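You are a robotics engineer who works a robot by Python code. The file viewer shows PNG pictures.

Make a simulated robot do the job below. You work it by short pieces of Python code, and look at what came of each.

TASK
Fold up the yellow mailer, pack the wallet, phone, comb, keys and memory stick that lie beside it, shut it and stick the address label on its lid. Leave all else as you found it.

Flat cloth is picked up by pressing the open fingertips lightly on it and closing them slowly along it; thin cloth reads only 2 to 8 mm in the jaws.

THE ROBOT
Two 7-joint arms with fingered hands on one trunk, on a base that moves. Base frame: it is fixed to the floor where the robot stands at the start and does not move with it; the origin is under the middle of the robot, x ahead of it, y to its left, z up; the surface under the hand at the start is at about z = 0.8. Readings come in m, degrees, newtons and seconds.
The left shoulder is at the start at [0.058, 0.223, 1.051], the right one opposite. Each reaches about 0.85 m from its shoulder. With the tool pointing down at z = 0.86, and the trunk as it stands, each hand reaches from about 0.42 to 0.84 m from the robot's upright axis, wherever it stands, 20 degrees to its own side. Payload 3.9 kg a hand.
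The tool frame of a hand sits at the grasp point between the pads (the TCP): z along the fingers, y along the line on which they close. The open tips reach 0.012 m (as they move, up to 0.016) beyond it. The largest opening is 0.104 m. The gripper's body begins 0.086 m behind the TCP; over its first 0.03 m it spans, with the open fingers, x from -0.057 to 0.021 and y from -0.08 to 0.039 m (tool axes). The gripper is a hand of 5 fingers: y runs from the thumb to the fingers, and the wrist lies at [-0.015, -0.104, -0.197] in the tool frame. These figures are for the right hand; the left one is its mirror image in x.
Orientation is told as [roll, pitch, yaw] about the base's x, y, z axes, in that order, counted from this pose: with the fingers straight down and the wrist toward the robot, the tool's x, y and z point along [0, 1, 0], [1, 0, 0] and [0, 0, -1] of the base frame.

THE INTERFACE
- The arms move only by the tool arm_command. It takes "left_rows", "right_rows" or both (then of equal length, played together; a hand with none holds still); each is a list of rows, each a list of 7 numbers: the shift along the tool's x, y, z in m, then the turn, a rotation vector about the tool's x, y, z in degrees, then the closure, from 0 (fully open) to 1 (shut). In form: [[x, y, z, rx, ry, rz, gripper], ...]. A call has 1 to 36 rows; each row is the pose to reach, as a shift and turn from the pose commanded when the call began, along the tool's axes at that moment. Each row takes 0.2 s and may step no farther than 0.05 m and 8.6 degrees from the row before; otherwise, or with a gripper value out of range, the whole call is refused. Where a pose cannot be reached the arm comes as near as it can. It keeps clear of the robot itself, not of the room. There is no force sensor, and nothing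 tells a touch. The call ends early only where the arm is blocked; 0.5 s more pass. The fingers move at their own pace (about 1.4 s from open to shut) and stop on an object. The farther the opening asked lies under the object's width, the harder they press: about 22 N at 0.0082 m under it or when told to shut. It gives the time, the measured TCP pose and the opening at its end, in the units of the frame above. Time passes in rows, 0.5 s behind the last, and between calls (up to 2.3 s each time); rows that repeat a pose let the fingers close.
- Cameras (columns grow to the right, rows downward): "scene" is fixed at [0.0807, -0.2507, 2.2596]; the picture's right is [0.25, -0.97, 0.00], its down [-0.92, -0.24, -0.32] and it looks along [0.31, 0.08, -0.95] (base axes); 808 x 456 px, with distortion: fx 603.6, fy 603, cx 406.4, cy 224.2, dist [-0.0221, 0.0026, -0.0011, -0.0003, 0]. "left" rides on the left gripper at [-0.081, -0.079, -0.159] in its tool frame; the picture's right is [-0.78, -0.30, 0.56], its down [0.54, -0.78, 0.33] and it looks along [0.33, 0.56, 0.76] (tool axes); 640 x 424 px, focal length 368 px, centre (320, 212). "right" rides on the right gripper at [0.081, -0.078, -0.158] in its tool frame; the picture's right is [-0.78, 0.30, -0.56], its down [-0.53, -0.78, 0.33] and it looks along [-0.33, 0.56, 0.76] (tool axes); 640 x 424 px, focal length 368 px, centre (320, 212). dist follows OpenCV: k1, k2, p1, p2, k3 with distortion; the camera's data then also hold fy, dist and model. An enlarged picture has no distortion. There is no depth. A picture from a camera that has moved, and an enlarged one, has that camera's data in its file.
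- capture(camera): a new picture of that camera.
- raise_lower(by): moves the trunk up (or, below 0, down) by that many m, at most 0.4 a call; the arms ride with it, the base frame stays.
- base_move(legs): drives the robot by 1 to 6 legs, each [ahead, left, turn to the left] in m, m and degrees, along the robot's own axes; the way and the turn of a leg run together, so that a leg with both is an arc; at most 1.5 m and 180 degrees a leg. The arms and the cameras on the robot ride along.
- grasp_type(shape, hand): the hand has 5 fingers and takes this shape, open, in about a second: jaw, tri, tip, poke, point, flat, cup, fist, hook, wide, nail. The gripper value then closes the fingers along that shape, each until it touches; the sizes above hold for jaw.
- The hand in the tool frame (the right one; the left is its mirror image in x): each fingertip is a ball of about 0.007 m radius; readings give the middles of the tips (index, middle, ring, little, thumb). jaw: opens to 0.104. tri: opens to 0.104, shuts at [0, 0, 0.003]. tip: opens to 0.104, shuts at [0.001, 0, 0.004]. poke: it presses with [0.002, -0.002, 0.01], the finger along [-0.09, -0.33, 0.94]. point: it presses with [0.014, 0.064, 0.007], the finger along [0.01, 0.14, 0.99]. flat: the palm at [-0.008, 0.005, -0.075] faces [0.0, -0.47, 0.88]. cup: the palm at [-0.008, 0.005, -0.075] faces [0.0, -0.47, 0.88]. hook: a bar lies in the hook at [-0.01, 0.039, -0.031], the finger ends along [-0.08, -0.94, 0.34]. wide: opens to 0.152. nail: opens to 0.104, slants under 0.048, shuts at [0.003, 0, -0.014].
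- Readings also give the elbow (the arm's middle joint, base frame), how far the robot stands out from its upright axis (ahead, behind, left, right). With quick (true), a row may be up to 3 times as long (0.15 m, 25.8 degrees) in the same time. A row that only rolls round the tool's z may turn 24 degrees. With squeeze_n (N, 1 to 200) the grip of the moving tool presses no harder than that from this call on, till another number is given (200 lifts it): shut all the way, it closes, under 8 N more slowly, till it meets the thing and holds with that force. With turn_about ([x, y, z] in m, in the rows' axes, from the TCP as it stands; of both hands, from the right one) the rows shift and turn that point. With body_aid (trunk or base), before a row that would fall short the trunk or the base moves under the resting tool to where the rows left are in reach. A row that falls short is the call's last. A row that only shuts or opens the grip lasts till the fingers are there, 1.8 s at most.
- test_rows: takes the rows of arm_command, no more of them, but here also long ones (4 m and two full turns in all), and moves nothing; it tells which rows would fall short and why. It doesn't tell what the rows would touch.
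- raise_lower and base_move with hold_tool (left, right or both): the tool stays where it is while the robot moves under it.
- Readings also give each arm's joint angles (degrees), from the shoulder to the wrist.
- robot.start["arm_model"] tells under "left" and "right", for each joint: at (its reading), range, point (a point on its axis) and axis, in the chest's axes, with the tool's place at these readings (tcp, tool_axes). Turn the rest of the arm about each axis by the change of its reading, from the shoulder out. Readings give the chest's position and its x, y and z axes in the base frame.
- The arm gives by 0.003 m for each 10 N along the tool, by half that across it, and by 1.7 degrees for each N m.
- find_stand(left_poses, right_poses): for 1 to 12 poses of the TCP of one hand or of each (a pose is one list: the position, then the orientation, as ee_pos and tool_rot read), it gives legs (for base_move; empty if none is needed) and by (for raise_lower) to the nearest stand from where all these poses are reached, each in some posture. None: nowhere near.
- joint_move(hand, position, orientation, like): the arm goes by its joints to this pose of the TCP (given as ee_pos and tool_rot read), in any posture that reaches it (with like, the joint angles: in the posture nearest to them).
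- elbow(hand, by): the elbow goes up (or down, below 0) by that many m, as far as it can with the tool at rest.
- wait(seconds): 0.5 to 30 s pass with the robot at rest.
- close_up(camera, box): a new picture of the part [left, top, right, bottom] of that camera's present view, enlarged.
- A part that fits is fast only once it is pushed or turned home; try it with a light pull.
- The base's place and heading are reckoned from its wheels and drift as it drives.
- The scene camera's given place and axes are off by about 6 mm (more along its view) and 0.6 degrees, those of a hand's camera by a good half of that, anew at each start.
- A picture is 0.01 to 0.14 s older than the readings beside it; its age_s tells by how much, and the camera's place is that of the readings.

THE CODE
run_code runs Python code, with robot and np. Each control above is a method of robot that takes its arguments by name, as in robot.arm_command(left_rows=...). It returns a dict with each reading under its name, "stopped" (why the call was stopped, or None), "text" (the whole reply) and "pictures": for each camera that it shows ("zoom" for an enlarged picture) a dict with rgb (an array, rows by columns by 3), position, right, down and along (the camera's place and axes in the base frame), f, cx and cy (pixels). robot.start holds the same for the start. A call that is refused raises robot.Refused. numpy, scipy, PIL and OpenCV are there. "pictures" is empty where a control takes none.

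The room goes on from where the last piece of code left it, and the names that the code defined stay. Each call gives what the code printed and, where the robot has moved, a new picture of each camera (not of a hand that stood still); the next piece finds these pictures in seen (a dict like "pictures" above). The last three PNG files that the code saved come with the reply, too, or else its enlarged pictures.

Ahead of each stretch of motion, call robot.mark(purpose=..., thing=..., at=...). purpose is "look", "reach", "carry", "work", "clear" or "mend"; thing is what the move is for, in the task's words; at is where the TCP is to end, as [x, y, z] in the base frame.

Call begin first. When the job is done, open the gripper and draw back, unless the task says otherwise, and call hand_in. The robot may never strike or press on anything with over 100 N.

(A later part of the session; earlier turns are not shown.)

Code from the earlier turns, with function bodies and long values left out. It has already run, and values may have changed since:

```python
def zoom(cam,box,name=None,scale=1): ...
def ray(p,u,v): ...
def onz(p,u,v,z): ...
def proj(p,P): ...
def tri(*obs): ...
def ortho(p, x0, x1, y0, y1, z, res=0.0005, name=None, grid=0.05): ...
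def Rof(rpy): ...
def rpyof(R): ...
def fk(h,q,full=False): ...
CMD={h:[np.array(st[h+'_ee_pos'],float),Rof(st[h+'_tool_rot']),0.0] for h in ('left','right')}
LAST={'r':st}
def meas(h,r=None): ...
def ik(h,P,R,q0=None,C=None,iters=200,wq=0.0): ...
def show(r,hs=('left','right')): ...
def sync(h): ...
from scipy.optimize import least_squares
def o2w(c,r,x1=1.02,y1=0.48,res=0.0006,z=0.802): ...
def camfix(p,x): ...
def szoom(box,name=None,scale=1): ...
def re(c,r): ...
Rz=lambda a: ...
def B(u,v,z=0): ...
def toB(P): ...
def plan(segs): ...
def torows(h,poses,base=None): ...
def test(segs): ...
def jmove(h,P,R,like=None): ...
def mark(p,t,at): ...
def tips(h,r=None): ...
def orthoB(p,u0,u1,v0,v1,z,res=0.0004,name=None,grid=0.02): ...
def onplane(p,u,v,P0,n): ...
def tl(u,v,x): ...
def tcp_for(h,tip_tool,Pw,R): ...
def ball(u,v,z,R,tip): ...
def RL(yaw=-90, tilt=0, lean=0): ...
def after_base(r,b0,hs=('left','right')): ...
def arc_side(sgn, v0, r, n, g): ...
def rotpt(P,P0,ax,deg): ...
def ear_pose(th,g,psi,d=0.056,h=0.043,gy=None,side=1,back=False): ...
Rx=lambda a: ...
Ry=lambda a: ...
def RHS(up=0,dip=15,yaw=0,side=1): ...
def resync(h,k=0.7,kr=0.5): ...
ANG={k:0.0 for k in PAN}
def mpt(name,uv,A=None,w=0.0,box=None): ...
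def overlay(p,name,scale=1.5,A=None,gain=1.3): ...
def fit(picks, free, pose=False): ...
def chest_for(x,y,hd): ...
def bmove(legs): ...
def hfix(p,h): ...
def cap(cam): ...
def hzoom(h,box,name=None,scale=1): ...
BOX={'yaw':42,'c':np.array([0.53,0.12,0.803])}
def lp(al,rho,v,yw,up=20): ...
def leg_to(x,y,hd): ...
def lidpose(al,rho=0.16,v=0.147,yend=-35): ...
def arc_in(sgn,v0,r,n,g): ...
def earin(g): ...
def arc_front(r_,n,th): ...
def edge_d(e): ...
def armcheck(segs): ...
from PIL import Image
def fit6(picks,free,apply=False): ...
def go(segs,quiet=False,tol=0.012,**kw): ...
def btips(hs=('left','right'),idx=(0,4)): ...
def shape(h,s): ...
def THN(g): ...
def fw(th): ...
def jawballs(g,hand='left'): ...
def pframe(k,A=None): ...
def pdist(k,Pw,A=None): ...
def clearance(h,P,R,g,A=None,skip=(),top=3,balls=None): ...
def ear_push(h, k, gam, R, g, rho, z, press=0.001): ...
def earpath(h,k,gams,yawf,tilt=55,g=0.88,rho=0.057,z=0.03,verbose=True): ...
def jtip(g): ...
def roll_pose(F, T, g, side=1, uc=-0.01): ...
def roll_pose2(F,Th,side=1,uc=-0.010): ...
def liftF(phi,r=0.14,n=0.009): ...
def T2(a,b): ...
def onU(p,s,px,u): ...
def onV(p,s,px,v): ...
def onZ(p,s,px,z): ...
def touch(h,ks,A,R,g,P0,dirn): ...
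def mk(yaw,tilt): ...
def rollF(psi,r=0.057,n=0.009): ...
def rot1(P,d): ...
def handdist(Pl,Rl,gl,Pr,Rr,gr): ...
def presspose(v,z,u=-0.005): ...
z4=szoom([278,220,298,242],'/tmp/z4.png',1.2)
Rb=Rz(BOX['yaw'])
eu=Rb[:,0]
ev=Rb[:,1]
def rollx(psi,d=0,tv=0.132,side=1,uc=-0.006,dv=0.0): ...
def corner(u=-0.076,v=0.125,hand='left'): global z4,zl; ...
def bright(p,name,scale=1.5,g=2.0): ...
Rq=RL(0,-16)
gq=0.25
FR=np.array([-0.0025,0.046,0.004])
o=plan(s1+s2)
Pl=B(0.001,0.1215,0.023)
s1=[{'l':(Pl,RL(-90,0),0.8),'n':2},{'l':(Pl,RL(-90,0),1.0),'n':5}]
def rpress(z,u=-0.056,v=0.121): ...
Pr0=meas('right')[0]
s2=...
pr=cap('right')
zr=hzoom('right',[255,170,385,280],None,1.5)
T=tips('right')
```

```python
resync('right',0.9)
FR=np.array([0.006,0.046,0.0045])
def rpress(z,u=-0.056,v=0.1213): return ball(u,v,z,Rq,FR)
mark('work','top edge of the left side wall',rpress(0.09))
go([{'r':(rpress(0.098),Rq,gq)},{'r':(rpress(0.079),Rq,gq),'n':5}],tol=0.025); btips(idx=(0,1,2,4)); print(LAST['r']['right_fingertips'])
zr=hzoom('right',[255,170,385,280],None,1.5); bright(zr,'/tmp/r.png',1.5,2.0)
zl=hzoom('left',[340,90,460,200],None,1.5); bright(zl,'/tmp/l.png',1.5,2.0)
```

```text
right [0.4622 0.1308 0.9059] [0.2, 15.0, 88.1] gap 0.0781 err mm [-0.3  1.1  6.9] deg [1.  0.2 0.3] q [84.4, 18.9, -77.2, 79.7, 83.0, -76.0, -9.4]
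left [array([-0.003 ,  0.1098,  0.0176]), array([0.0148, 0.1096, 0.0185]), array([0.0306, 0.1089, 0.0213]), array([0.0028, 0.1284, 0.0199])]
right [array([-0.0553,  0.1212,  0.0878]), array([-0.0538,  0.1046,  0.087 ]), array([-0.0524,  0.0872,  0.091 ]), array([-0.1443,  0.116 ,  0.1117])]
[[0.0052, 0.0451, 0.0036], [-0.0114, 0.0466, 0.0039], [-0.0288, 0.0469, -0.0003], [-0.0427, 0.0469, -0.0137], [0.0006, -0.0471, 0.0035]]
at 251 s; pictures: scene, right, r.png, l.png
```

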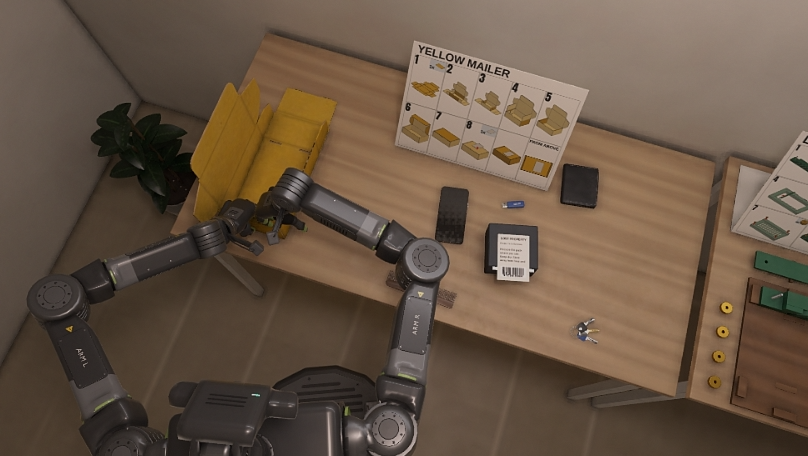

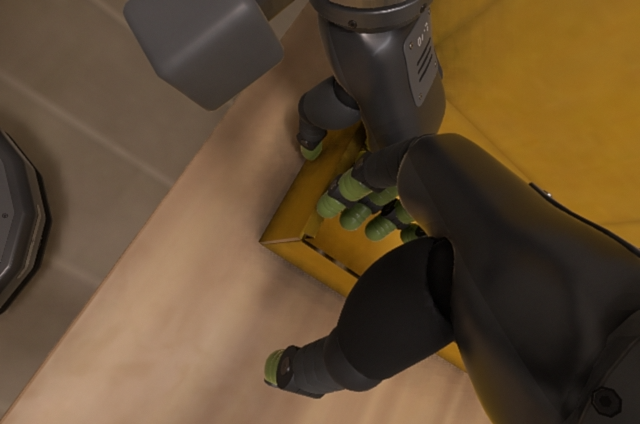

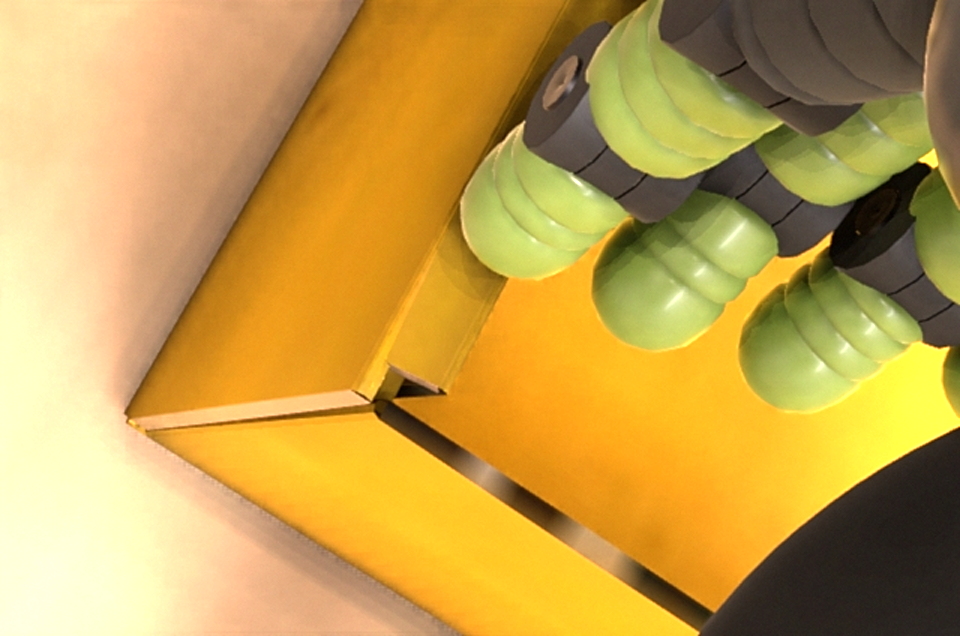

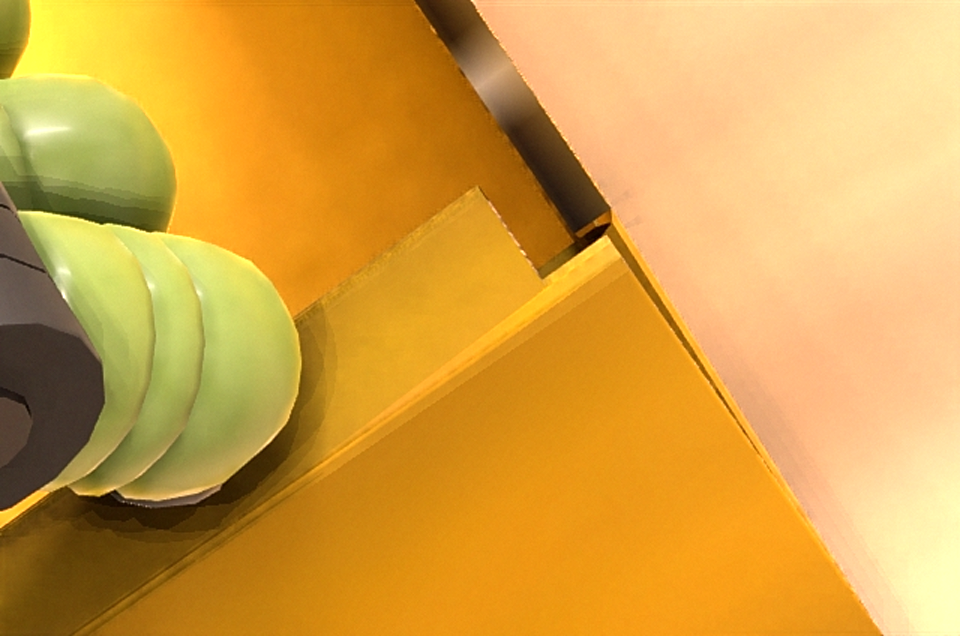

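```python
def stripang(zr,a,b,s=1.5,u=-0.0767):
    A=onZ(zr,s,a,0.081); o=least_squares(lambda x: proj(zr,B(A[0],x[0],x[1])[None])[0]-np.array(b)/s,[0.12,0.08]).x
    d=o-A[1:]; return np.degrees(np.arctan2(-d[0],d[1])).round(1),np.hypot(*d).round(4)
print(stripang(zr,(386,363),(438,385)))
go([{'r':(rpress(0.069),Rq,gq),'n':5}],tol=0.025); btips(idx=(0,1,2,4)); print(LAST['r']['right_fingertips'])
zr=hzoom('right',[280,215,330,255],None,1.5); bright(zr,'/tmp/r.png',1.5,2.0)
zl=hzoom('left',[340,90,460,200],None,1.5); bright(zl,'/tmp/l.png',1.5,2.0)
```

```text
(np.float64(53.5), np.float64(0.0059))
right [0.4638 0.1308 0.9043] [0.0, 13.5, 87.9] gap 0.0774 err mm [ 1.3  1.1 15.3] deg [ 2.5 -0.1  0.2] q [83.6, 19.5, -76.8, 80.4, 82.4, -74.6, -9.5]
left [array([-0.0041,  0.1094,  0.0175]), array([0.0145, 0.1099, 0.0188]), array([0.0303, 0.1092, 0.0217]), array([0.0025, 0.1287, 0.0202])]
right [array([-0.0571,  0.1205,  0.088 ]), array([-0.0534,  0.1028,  0.0866]), array([-0.0521,  0.0854,  0.0906]), array([-0.1445,  0.1145,  0.1089])]
[[0.0063, 0.0428, 0.0034], [-0.0114, 0.0466, 0.0039], [-0.0288, 0.0469, -0.0003], [-0.0427, 0.0469, -0.0137], [0.0006, -0.0471, 0.0035]]
at 253 s; pictures: scene, r.png, l.png
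```

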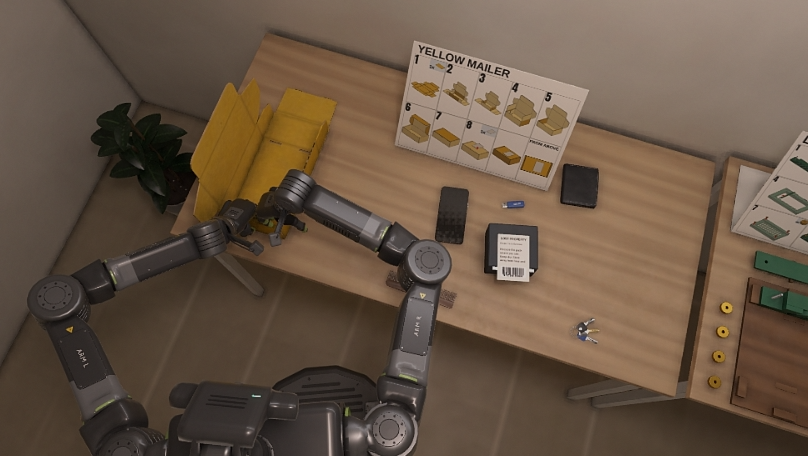

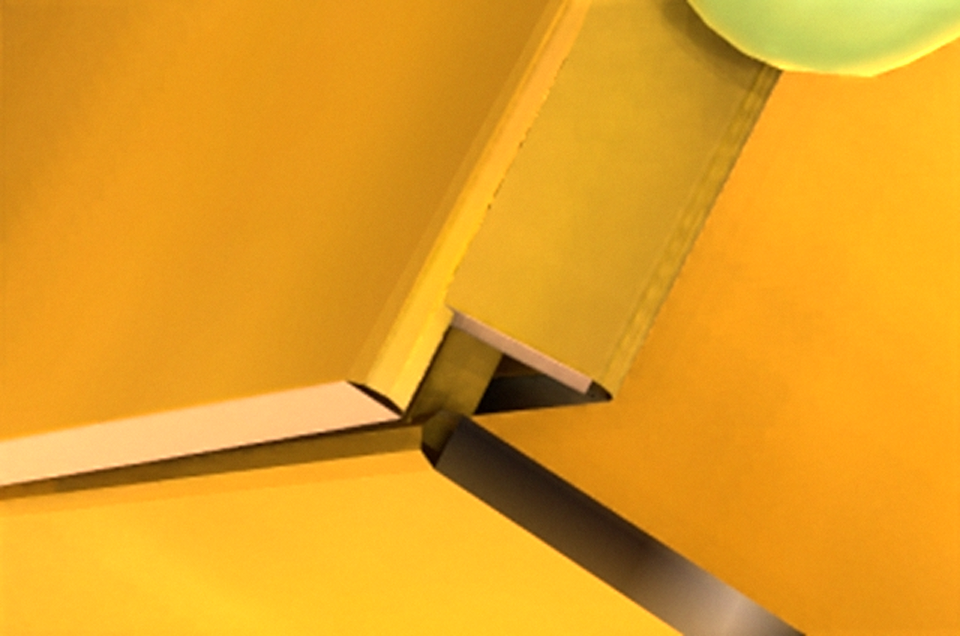

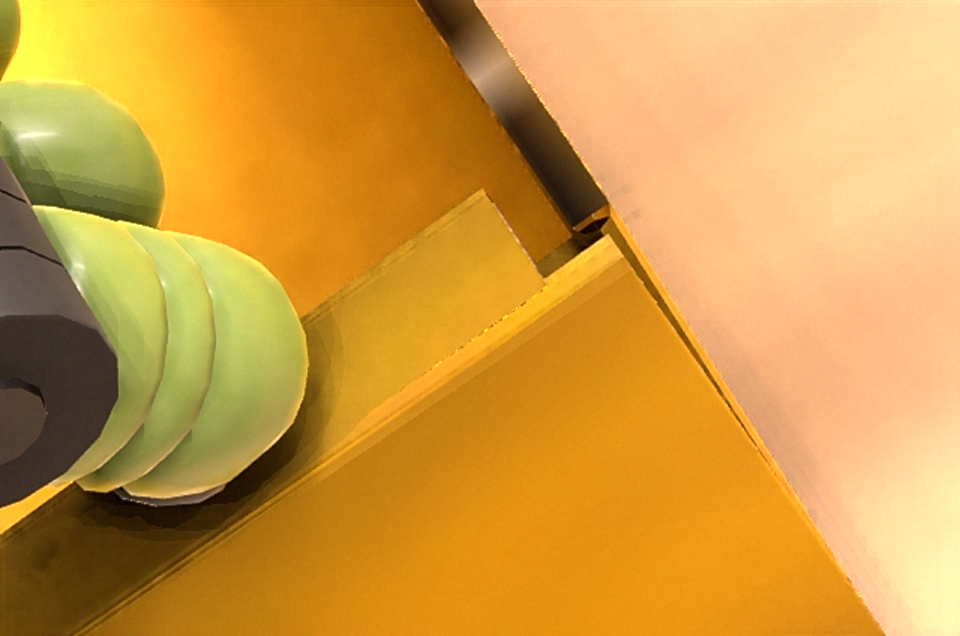

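```python
print(stripang(zr,(449,306),(590,378)))
print(stripang(zr,(347,380),(403,414)))
O=B(-0.0767,0.12,0.081)
for d in ([0,0,0],[0,-0.007,0],[0,0,0.007],[0.007,0,0]):
    print(d,proj(zr,(O+Rb@np.array(d))[None])[0]*1.5)
print(LAST['r']['text'][:900])
```

```text
(np.float64(70.9), np.float64(0.0059))
(np.float64(81.6), np.float64(0.0025))
[0, 0, 0] [429.4958 397.2878]
[0, -0.007, 0] [577.9904 493.5887]
[0, 0, 0.007] [513.3244 382.5175]
[0.007, 0, 0] [511.8593 236.2631]
t: 253.0
left_ee_pos: [0.4601, 0.2324, 0.8244]
left_tool_rot: [0.0, 0.1, -2.3]
left_finger_gap: 0.0106
left_shape: jaw
left_fingertips: [[-0.0076, 0.0125, 0.0039], [0.011, 0.012, 0.0026], [0.0268, 0.0127, -0.0003], [0.0431, 0.0132, -0.0126], [-0.001, -0.0068, 0.0012]]
left_joint angles: [91.9, 33.1, -108.0, 95.9, 53.2, -47.0, 59.4]
left_elbow: [0.1365, 0.4362, 1.1207]
right_ee_pos: [0.4638, 0.1308, 0.9043]
right_tool_rot: [0.0, 13.5, 87.9]
right_finger_gap: 0.0774
right_shape: jaw
right_fingertips: [[0.0063, 0.0428, 0.0034], [-0.0114, 0.0466, 0.0039], [-0.0288, 0.0469, -0.0003], [-0.0427, 0.0469, -0.0137], [0.0006, -0.0471, 0.0035]]
right_joint angles: [83.6, 19.5, -76.8, 80.4, 82.4, -74.6, -9.5]
right_elbow: [0.3953, -0.2162, 1.0841]
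right joints allow a turn about the tool's z of: [100.0, -70.0]
trunk travel left (down, up): [-0.255, 0.136]
robot x, y, heading: [-0.0269, -0.0365, 19.8]
at 253 s; pictures: none, as the robot has not moved
```

```python
c=proj(cap('scene'),B(-0.076,0.122,0.08)[None])[0]
z4=szoom([int(c[0]-6),int(c[1]-5),int(c[0]+7),int(c[1]+6)],None,1.2); bright(z4,'/tmp/z4.png',1.2,2.0)
zl=hzoom('left',[385,110,435,160],None,1.5); bright(zl,'/tmp/l.png',1.5,2.0)
```

```text
at 253 s; pictures: z4.png, l.png
```

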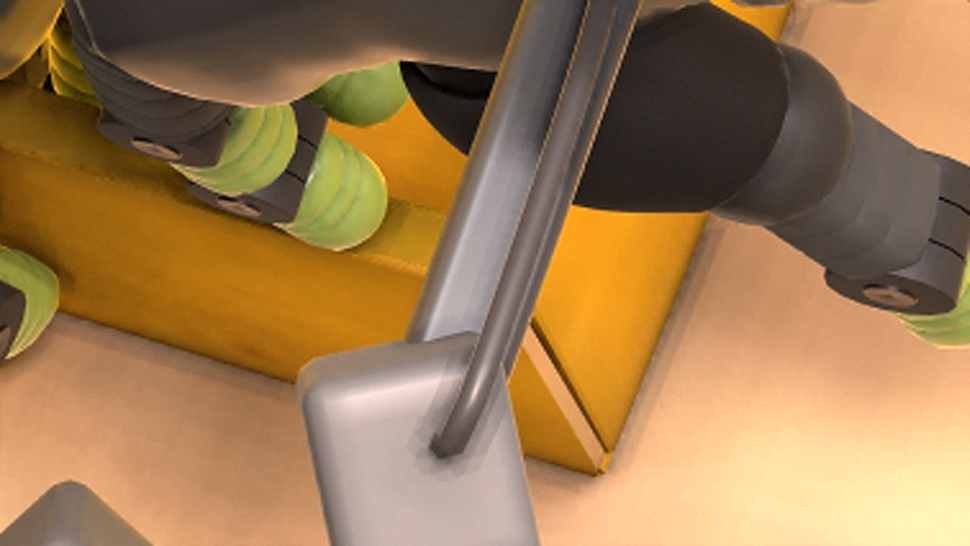

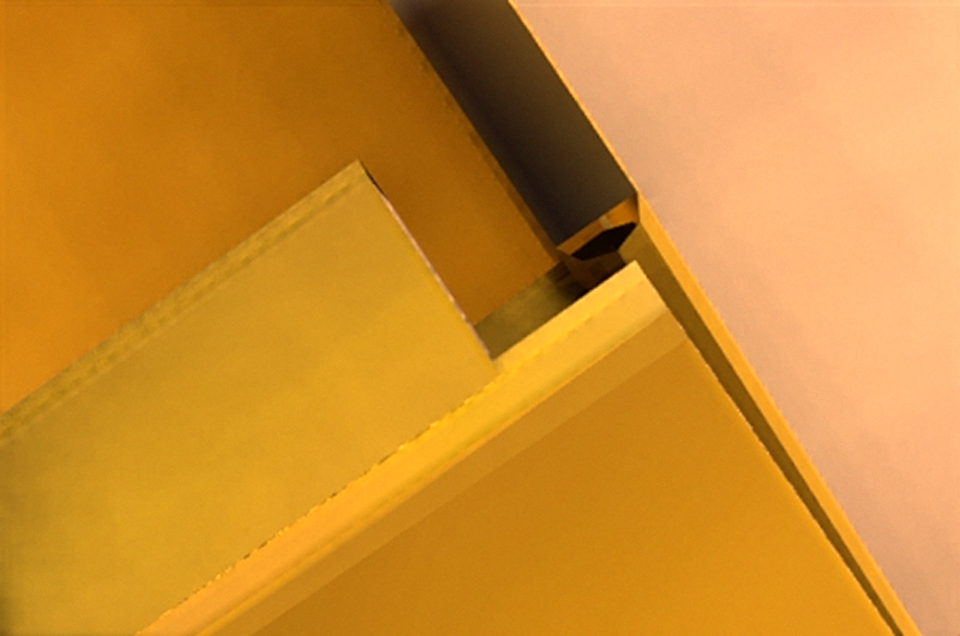

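```python
O=B(-0.0767,0.1235,0.082)
for h2 in (50,60,70,80,90):
    d=Rb@np.array([0,-np.sin(np.radians(h2)),np.cos(np.radians(h2))])*0.0057
    q=proj(zl,np.array([O,O+d]))*1.5; print(h2,(q[1]-q[0]).round(),np.linalg.norm(q[1]-q[0]).round())
print(np.hypot(497-366,366-176))
```

```text
50 [-130. -189.] 229.0
60 [-127. -186.] 226.0
70 [-121. -179.] 216.0
80 [-111. -166.] 199.0
90 [ -98. -148.] 178.0
230.7834482799839
at 253 s; pictures: none, as the robot has not moved
```

```python
Pl2=CMD['left'][0]-ev*0.003
go([{'l':(Pl2,None,0.86),'n':4}],tol=0.025); show(LAST['r'],['right']); btips(idx=(0,1,2,4))
zl=hzoom('left',[385,110,435,160],None,1.5); bright(zl,'/tmp/l.png',1.5,2.0)
zr=hzoom('right',[280,215,330,255],None,1.5); bright(zr,'/tmp/r.png',1.5,2.0)
```

```text
left [0.4616 0.2304 0.8265] [0.0, 0.0, -2.2] gap 0.0155 err mm [-1.8  0.6  0.5] deg [0.  0.  0.1] q [92.1, 32.8, -107.9, 95.4, 53.5, -47.1, 59.2]
right [0.4647 0.1271 0.9035] [0.0, 13.8, 87.7] gap 0.0784 err mm [ 2.2 -2.6 14.5] deg [ 2.2 -0.1 -0. ] q [83.5, 19.7, -76.9, 80.4, 82.4, -74.8, -9.4]
left [array([-0.0057,  0.1075,  0.0199]), array([0.0132, 0.1078, 0.0202]), array([0.0285, 0.106 , 0.0229]), array([0.0017, 0.1312, 0.0223])]
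right [array([-0.058 ,  0.1181,  0.0855]), array([-0.0572,  0.1016,  0.0856]), array([-0.0559,  0.0842,  0.0896]), array([-0.1481,  0.1136,  0.1083])]
at 255 s; pictures: scene, left, l.png, r.png
```

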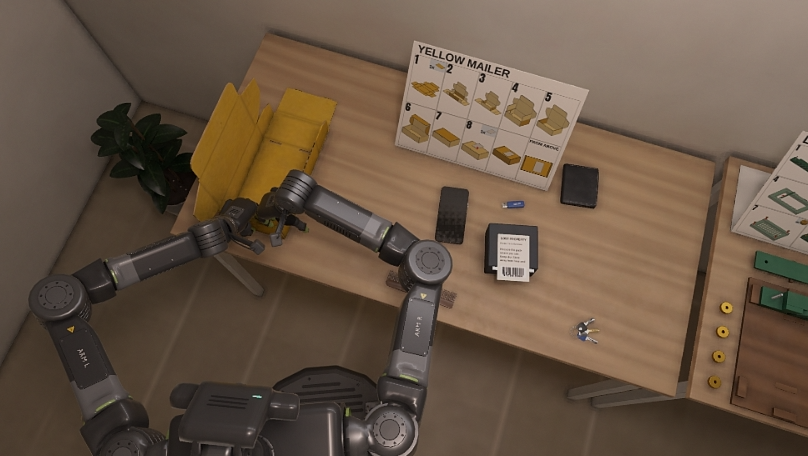

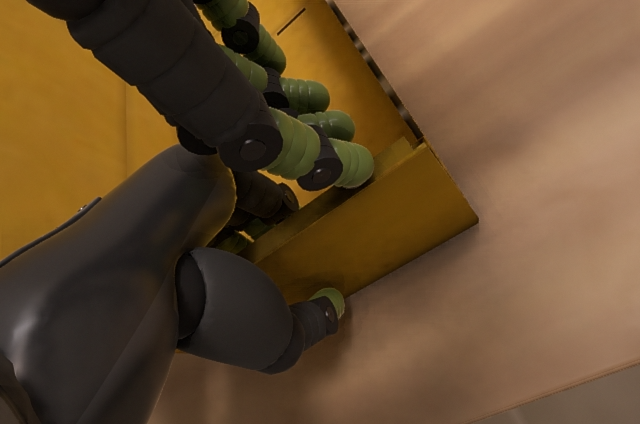

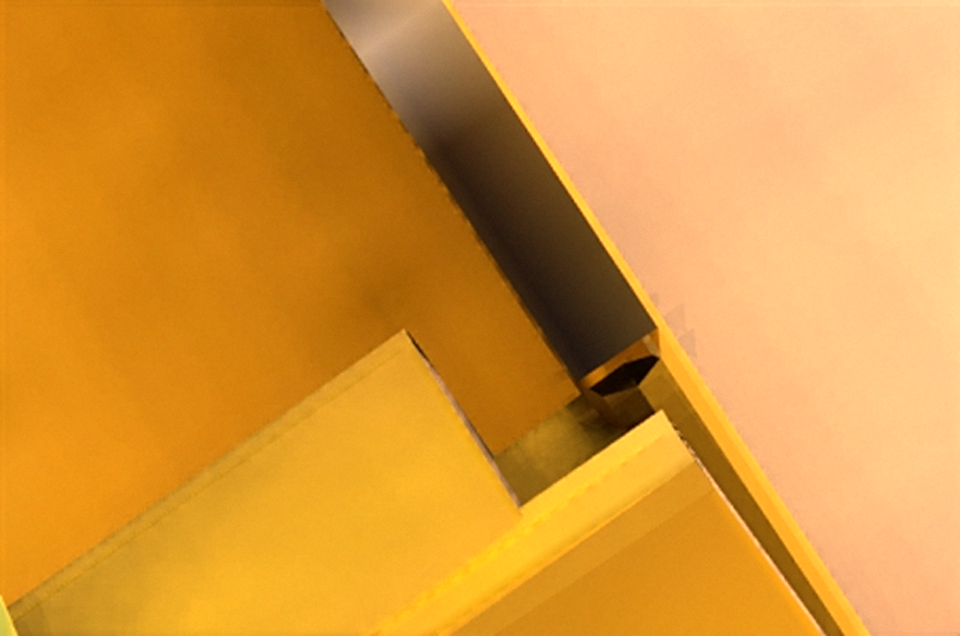

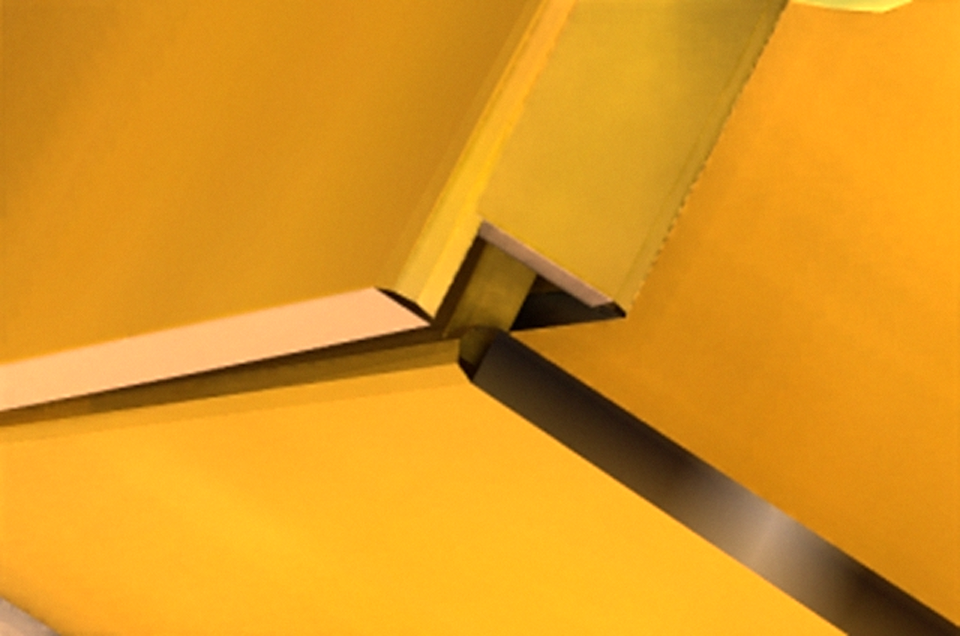

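```python
go([{'l':(CMD['left'][0]+ev*0.0015-[0,0,0.001],None,1.0),'n':4}],tol=0.025); btips(idx=(0,1,4),hs=['left'])
zl0=hzoom('left',[385,110,435,160],None,1.5); bright(zl0,'/tmp/l0.png',1.5,2.0)
mark('clear','left side wall of the mailer',rpress(0.11))
go([{'r':(rpress(0.088),Rq,gq),'n':2},{'r':(rpress(0.115,u=-0.066,v=0.10),Rq,gq),'l':(CMD['left'][0],None,0.7),'n':3}],tol=0.025); btips(idx=(0,1,4),hs=['left'])
zl=hzoom('left',[340,90,460,200],None,1.5); bright(zl,'/tmp/l.png',1.5,2.0)
zr=hzoom('right',[200,120,400,300],None,1.5); bright(zr,'/tmp/r.png',1.5,2.0)
```

```text
left [0.4616 0.2299 0.8259] [0.1, 0.0, -2.5] gap 0.0086 err mm [-0.3  0.1  0.9] deg [ 0.1 -0.  -0.2] q [92.0, 32.7, -108.5, 95.4, 53.1, -46.4, 59.5]
left [array([-0.0046,  0.1111,  0.0195]), array([0.0117, 0.111 , 0.0207]), array([0.0008, 0.1302, 0.0207])]
left [0.4598 0.2311 0.8253] [0.0, 0.2, -2.2] gap 0.0308 err mm [-2.1  1.3  0.3] deg [0.  0.2 0.1] q [92.0, 32.8, -108.5, 95.9, 52.8, -46.9, 60.2]
right [0.4839 0.1173 0.9364] [0.4, 16.0, 88.1] gap 0.078 err mm [ 0.5 -1.6  1.4] deg [0.  0.4 0.3] q [86.7, 19.2, -75.2, 76.4, 85.3, -79.9, -12.8]
left [array([-0.0044,  0.0984,  0.0177]), array([0.0134, 0.1005, 0.0183]), array([0.0025, 0.146 , 0.0204])]
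at 258 s; pictures: scene, right, left, l0.png, l.png, r.png
```

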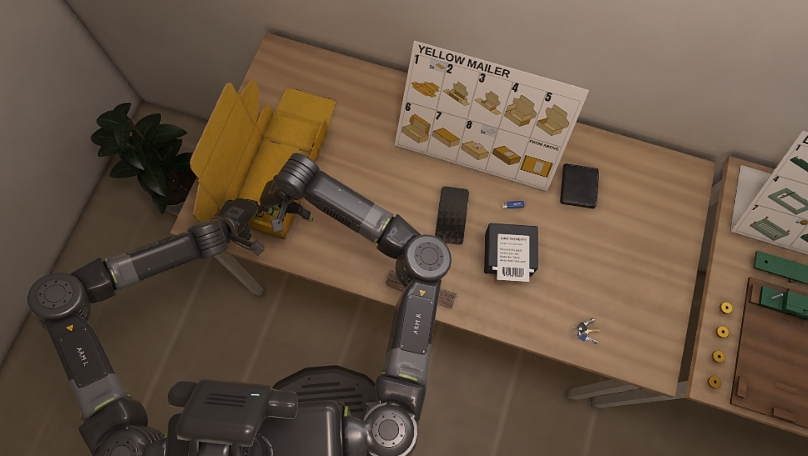

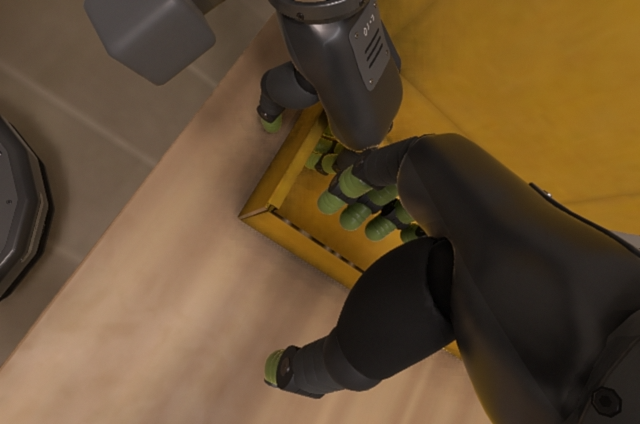

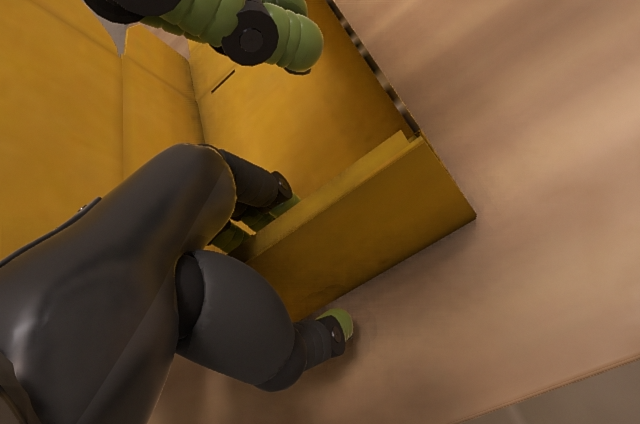

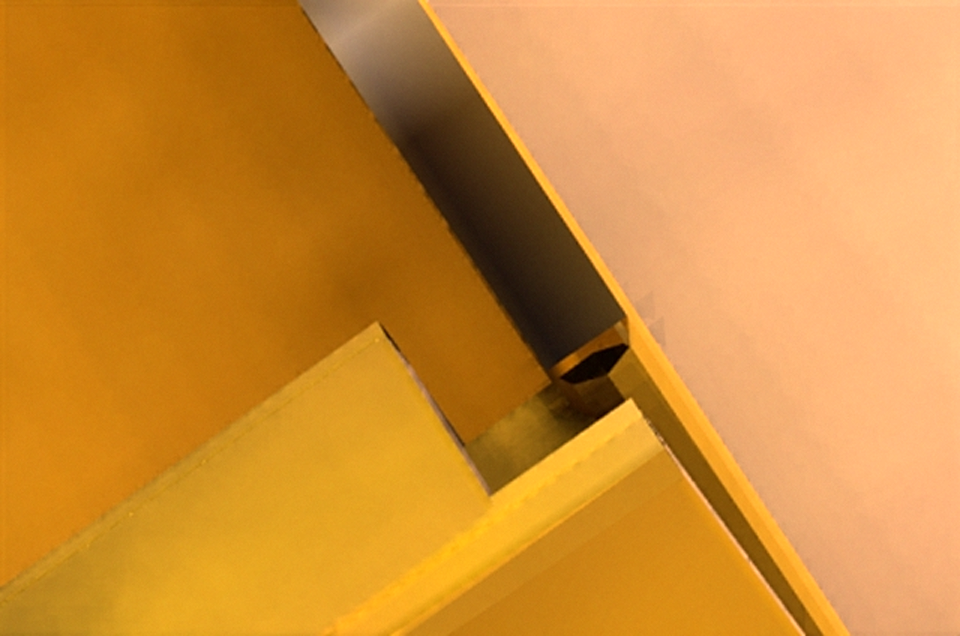

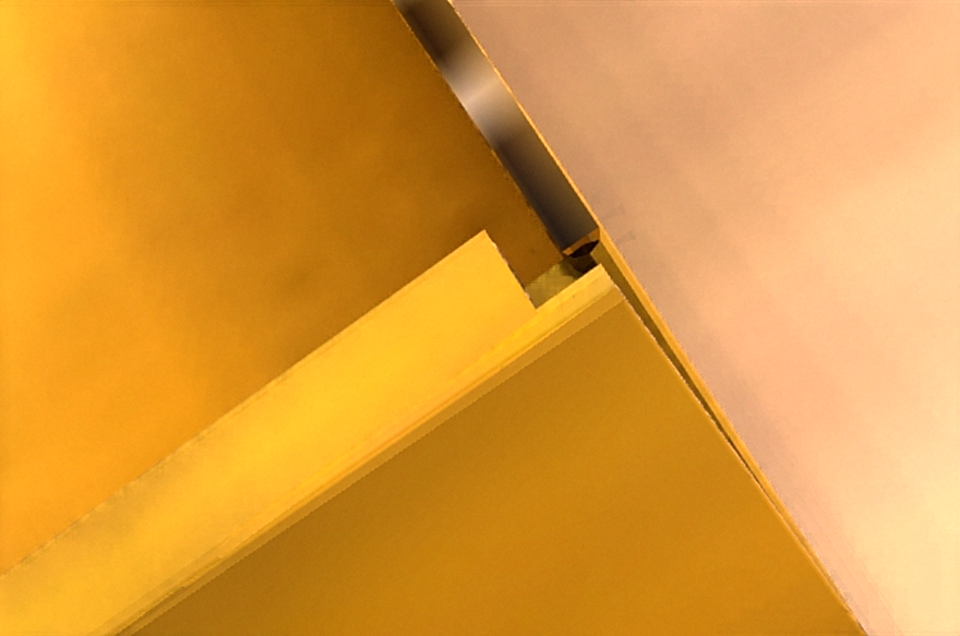

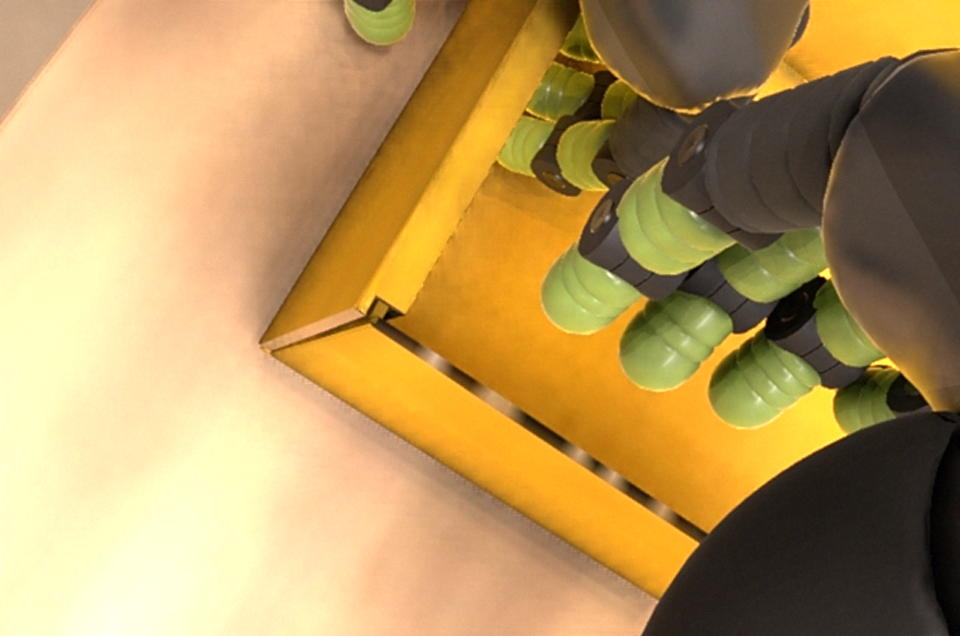

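```python
c=proj(cap('scene'),B(-0.06,0.122,0.06)[None])[0]
z4=szoom([int(c[0]-14),int(c[1]-11),int(c[0]+14),int(c[1]+11)],None,1.2); bright(z4,'/tmp/z4.png',1.2,2.0)
zr=hzoom('right',[255,190,300,230],None,1.5); bright(zr,'/tmp/r.png',1.5,2.0)
O=B(-0.0767,0.117,0.08)
for d in ([0,0,0],[0.0015,0,-0.03],[0.0015,-0.005,-0.03]): print(proj(zr,(O+Rb@np.array(d))[None])[0]*1.5)
```

```text
[387.0079 336.3502]
[185.8889 381.9867]
[275.9186 440.2843]
at 258 s; pictures: z4.png, r.png
```

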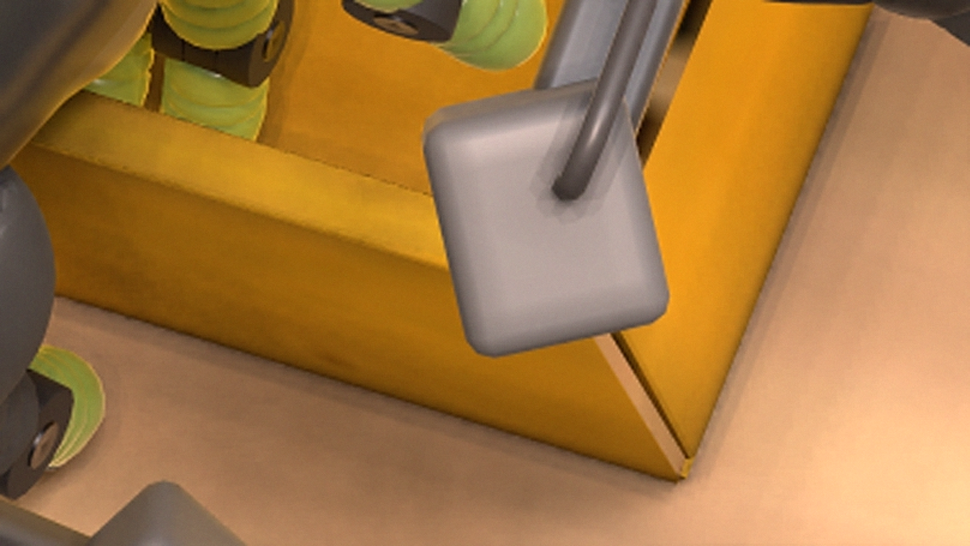

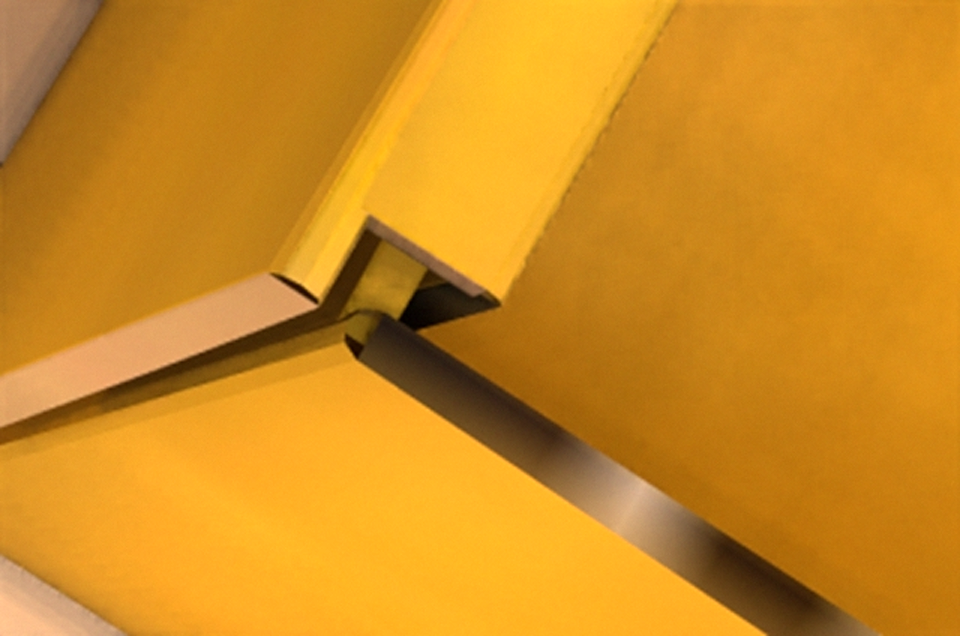

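```python
ANG.update(outL=90,stL=88,inL=92,front=88.5,back=88.5,eFL=90,eBL=90)
ps=cap('scene'); z1=szoom([160,60,400,320],None,1); overlay(z1,'/tmp/z1.png')
zz=szoom([360,150,620,350],None,1); ortho(zz,0.33,0.9,-0.7,0.05,0.805,0.0008,'/tmp/o.png')
print(LAST['r']['chest position'],BOX)
B0=dict(BOX)
def withbox(yaw,c,f):
    old=dict(BOX); BOX.update(yaw=yaw,c=np.array([c[0],c[1],0.803]))
    try: return f()
    finally: BOX.update(old)
for vg in (0.0,-0.03):
    q=None
    for yaw,c in [(88,(0.582,0.224)),(60,(0.575,0.245)),(30,(0.57,0.25)),(0,(0.565,0.25)),(-25,(0.555,0.23)),(-48,(0.55,0.19))]:
        P,R=withbox(yaw,c,lambda:(B(-0.08,vg,0.045),RL(0,0)))
        q,e,p=ik('right',P,R,q); print(vg,yaw,q.round(),round(e,4),p[3].round(2))
```

```text
[-0.036, -0.0366, 1.1409] {'yaw': 87.7, 'c': array([0.5817, 0.224 , 0.803 ])}
0.0 88 [ 76.  14. -69.  49.  90. -62. -43.] 0.0 [ 0.39 -0.19  1.05]
0.0 60 [ 76.  18. -78.  73.  63. -55.  16.] 0.0002 [ 0.39 -0.21  1.05]
0.0 30 [ 76.   9. -80.  77.  39. -72.  61.] 0.0 [ 0.38 -0.16  1.04]
0.0 0 [ 76.  -8. -80.  60.  31. -89.  86.] 0.0 [ 0.34 -0.07  1.04]
0.0 -25 [ 83. -21. -90.  38.  45. -93. 105.] 0.0059 [ 0.3  -0.    1.08]
0.0 -48 [ 84. -21. -92.  33.  52. -99. 122.] 0.0294 [ 0.3  -0.01  1.08]
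-0.03 88 [ 79.   8. -66.  33.  93. -64. -53.] 0.0 [ 0.38 -0.15  1.06]
-0.03 60 [ 77.  19. -78.  69.  67. -53.  10.] 0.0 [ 0.39 -0.21  1.05]
-0.03 30 [ 76.  13. -81.  80.  41. -71.  60.] 0.0001 [ 0.38 -0.18  1.04]
-0.03 0 [ 76.  -2. -81.  69.  33. -91.  88.] 0.0 [ 0.36 -0.1   1.04]
-0.03 -25 [  76.  -15.  -78.   51.   31. -102.  105.] 0.0 [ 0.32 -0.03  1.05]
-0.03 -48 [  83.  -21.  -90.   36.   50. -104.  123.] 0.01 [ 0.3  -0.    1.08]
at 258 s; pictures: z1.png, o.png
```

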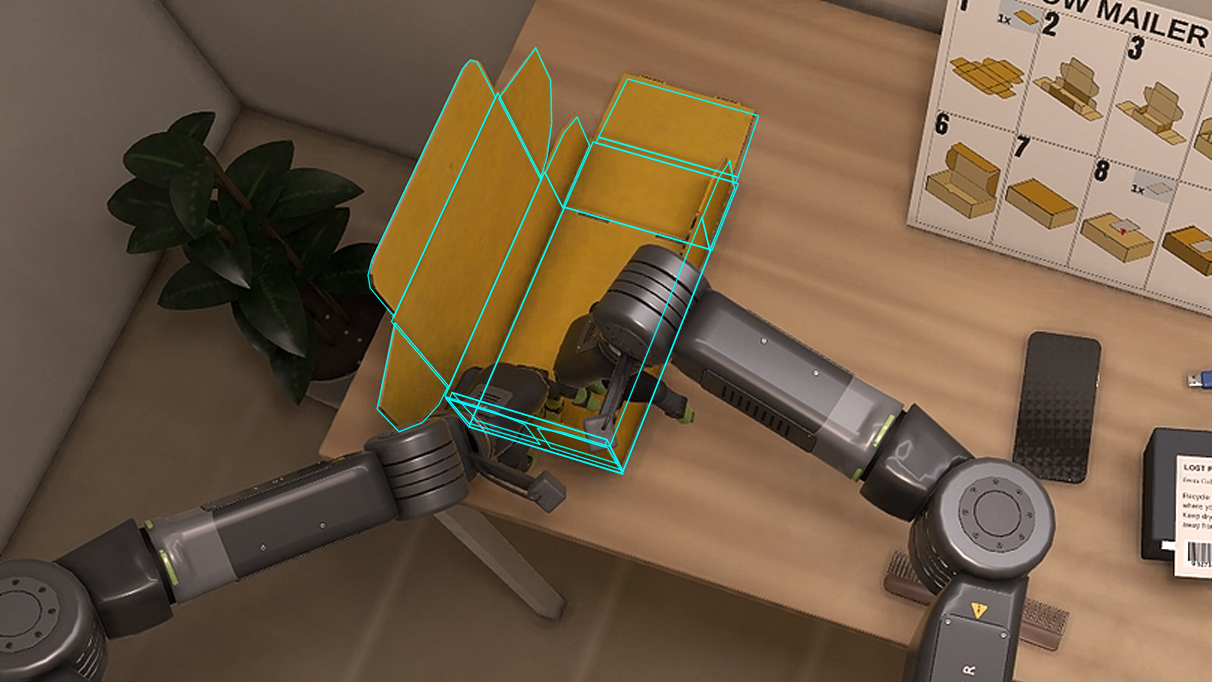

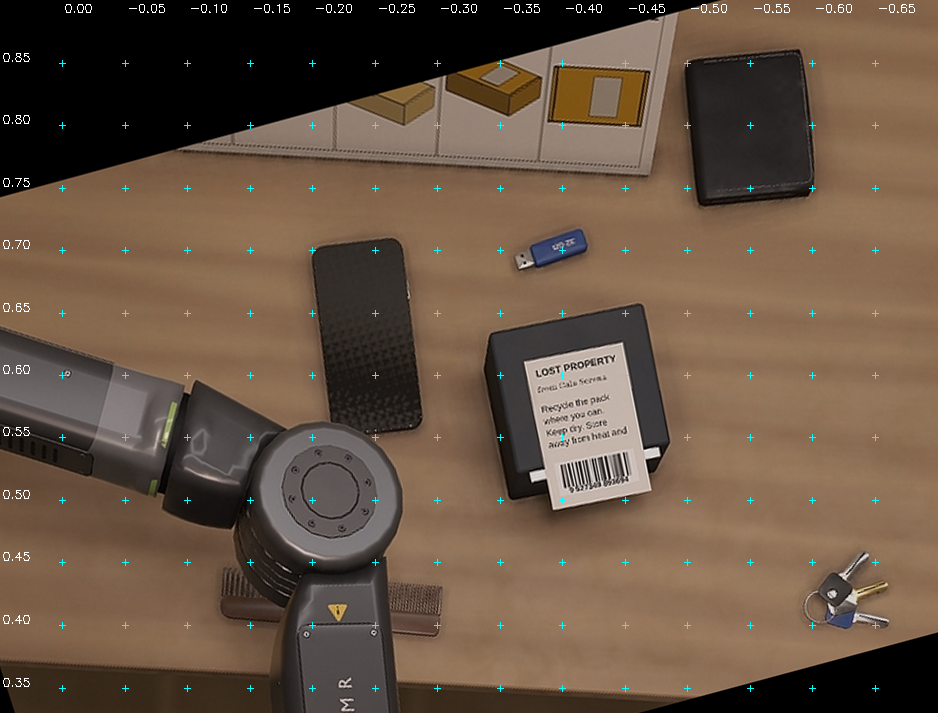

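```python
BOX['yaw']=88.1; BOX['c']=np.array([0.5835,0.226,0.803]); Rb=Rz(BOX['yaw']); eu=Rb[:,0]; ev=Rb[:,1]
vg=-0.04
KEY=np.array([(88.1,0.5835,0.226),(60,0.565,0.245),(30,0.555,0.252),(0,0.55,0.25),(-15,0.543,0.24),(-28,0.537,0.212),(-41,0.531,0.172)])
def sweep(y): return float(y),(np.interp(-y,-KEY[:,0],KEY[:,1]),np.interp(-y,-KEY[:,0],KEY[:,2]))
OBST={'marker':[(0.53,-0.085),(0.52,-0.15),(0.51,-0.22)],'card':[(0.787,-0.045),(0.775,-0.2),(0.86,-0.045)],'comb':[(0.445,-0.127),(0.405,-0.127)],'phone':[(0.70,-0.2),(0.555,-0.215)]}
TURN=[]; q=None
for y in np.linspace(88.1,-41,17)[1:]:
    yy,c=sweep(y)
    def f():
        d={k:round(float(min(pdist(pn,np.c_[np.array(v),np.full(len(v),0.803)])[0].min() for pn in ('inR','outR','eFR','eBR'))),3) for k,v in OBST.items()}
        return B(-0.0805,vg,0.048),RL(0,0),d
    P,R,d=withbox(yy,c,f); TURN.append((P,R,1.0)); q,e,p=ik('right',P,R,q); print(round(y),d,q.round(),round(e,4))
s1=[{'l':(B(0.001,0.1225,0.06),None,0.6),'r':(B(-0.09,0.05,0.125),RL(0,-8),0.45),'n':2},{'l':(B(0.0,0.135,0.115),None,0.55),'r':(B(-0.081,vg,0.11),RL(0,0),0.6),'v':0.035},
    {'l':(np.array([0.34,0.31,0.97]),Rof([0,0,-12]),0.55),'r':(B(-0.0805,vg,0.046),RL(0,0),0.72),'v':0.04},{'l':(np.array([0.30,0.43,0.98]),Rof([0,0,-25]),0.55),'r':(B(-0.0805,vg,0.046),RL(0,0),1.0),'n':4}]
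o=plan(s1)
for h in o: print(h,[(clearance(h,*x,top=1)[0]) for i,x in enumerate(o[h])])
test(s1+[{'r':x} for x in TURN])
```

```text
80 {'marker': 0.266, 'card': 0.153, 'comb': 0.352, 'phone': 0.322} [ 77.  12. -69.  45.  88. -59. -37.] 0.0001
72 {'marker': 0.247, 'card': 0.126, 'comb': 0.332, 'phone': 0.298} [ 77.  17. -72.  57.  80. -55. -18.] 0.0
64 {'marker': 0.229, 'card': 0.093, 'comb': 0.312, 'phone': 0.265} [ 77.  19. -76.  67.  71. -54.   1.] 0.0002
56 {'marker': 0.211, 'card': 0.072, 'comb': 0.294, 'phone': 0.23} [ 77.  20. -78.  74.  61. -55.  19.] 0.0001
48 {'marker': 0.185, 'card': 0.075, 'comb': 0.273, 'phone': 0.2} [ 76.  20. -79.  79.  53. -59.  34.] 0.0
40 {'marker': 0.157, 'card': 0.083, 'comb': 0.246, 'phone': 0.18} [ 76.  18. -80.  82.  46. -65.  47.] 0.0
32 {'marker': 0.122, 'card': 0.084, 'comb': 0.216, 'phone': 0.175} [ 76.  15. -80.  83.  41. -71.  59.] 0.0
24 {'marker': 0.082, 'card': 0.078, 'comb': 0.177, 'phone': 0.178} [ 75.  12. -80.  84.  37. -78.  68.] 0.0001
15 {'marker': 0.047, 'card': 0.093, 'comb': 0.138, 'phone': 0.167} [ 75.   8. -80.  82.  35. -84.  76.] 0.0
7 {'marker': 0.04, 'card': 0.126, 'comb': 0.107, 'phone': 0.173} [ 75.   4. -80.  79.  33. -90.  84.] 0.0
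-1 {'marker': 0.045, 'card': 0.165, 'comb': 0.092, 'phone': 0.175} [ 75.  -1. -80.  75.  32. -95.  90.] 0.0
-9 {'marker': 0.038, 'card': 0.204, 'comb': 0.093, 'phone': 0.163} [  74.   -5.  -80.   71.   31. -100.   96.] 0.0
-17 {'marker': 0.023, 'card': 0.233, 'comb': 0.086, 'phone': 0.155} [  74.   -9.  -79.   66.   30. -104.  102.] 0.0
-25 {'marker': 0.044, 'card': 0.254, 'comb': 0.064, 'phone': 0.157} [  74.  -11.  -78.   63.   30. -109.  108.] 0.0
-33 {'marker': 0.071, 'card': 0.267, 'comb': 0.041, 'phone': 0.172} [  73.  -12.  -76.   61.   30. -113.  113.] 0.0
-41 {'marker': 0.085, 'card': 0.283, 'comb': 0.033, 'phone': 0.196} [  78.  -11.  -84.   60.   43. -113.  125.] 0.0
left [(12.3, 'outL', 't4'), (15.3, 'outL', 't4'), (12.2, 'inL', 't0'), (12.9, 'inL', 't1'), (22.7, 'flL', 'b'), (4.6, 'flL', 'b'), (-5.8, 'flL', 'q3'), (-9.1, 'flL', 'p2'), (13.5, 'flL', 'p1'), (29.8, 'flL', 'p0'), (53.5, 'flL', 'p0'), (81.3, 'flL', 'p0'), (110.4, 'flL', 'p0')]
right [(34.0, 'front', 't1'), (37.1, 'front', 't1'), (35.0, 'front', 't1'), (32.9, 'front', 't1'), (30.4, 'front', 't4'), (19.5, 'front', 't4'), (14.9, 'front', 't4'), (13.7, 'front', 't4'), (12.4, 'front', 't4'), (8.8, 'front', 't4'), (5.1, 'front', 't4'), (1.5, 'front', 't4'), (-2.1, 'front', 't4')]
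29 rows: every row is in reach
left fingertips at the last pose, as now bent (base frame): [[0.319, 0.415, 0.975], [0.324, 0.432, 0.975], [0.331, 0.447, 0.979], [0.337, 0.46, 0.991], [0.278, 0.441, 0.977]]
right fingertips at the last pose, as now bent (base frame): [[0.483, 0.168, 0.849], [0.472, 0.155, 0.849], [0.461, 0.142, 0.853], [0.452, 0.13, 0.867], [0.409, 0.224, 0.85]]
at 258 s; pictures: scene
```

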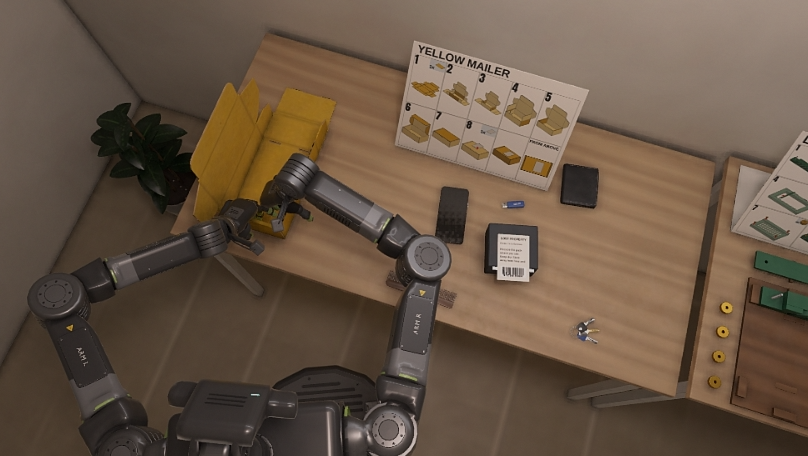

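```python
s1=[{'l':(B(0.001,0.1225,0.06),None,0.6),'r':(B(-0.09,0.05,0.125),RL(0,-8),0.45),'n':2},{'l':(B(-0.003,0.135,0.115),None,0.55),'r':(B(-0.081,vg,0.11),RL(0,0),0.6),'v':0.035},
    {'l':(np.array([0.335,0.245,0.945]),Rof([0,0,-8]),0.55),'r':(B(-0.0805,vg,0.046),RL(0,0),0.75),'v':0.04},{'l':(np.array([0.29,0.42,0.98]),Rof([0,0,-25]),0.55),'r':(B(-0.0805,vg,0.046),RL(0,0),1.0),'n':6}]
o=plan(s1); print([(clearance('left',*x,top=1)[0][0]) for x in o['left']])
mark('reach','front wall of the mailer',B(-0.0805,vg,0.046))
go(s1); btips(hs=['right'],idx=(0,1,2,4))
z1=szoom([160,60,400,320],None,1); overlay(z1,'/tmp/z1.png')
```

```text
[12.3, 15.3, 12.2, 12.9, 25.2, 20.4, 20.7, 28.2, 19.9, 30.0, 44.8, 61.4, 83.6, 109.1]
left [0.2884 0.4198 0.9787] [-0.2, -0.1, -25.0] gap 0.0466 err mm [-1.6 -0.2 -1.3] deg [-0.2 -0.  -0. ] q [109.2, 77.9, -100.3, 108.3, 105.0, -57.7, -17.3]
right [0.6214 0.1456 0.8491] [0.0, -0.1, 88.3] gap 0.006 err mm [0.6 1.4 0.1] deg [ 0.1 -0.   0.2] q [80.8, 2.9, -62.3, 21.5, 91.9, -66.1, -60.1]
right [array([-0.0714, -0.0355,  0.0426]), array([-0.0711, -0.0507,  0.0458]), array([-0.0728, -0.0681,  0.0458]), array([-0.0845, -0.0395,  0.0447])]
at 261 s; pictures: scene, right, left, z1.png
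```

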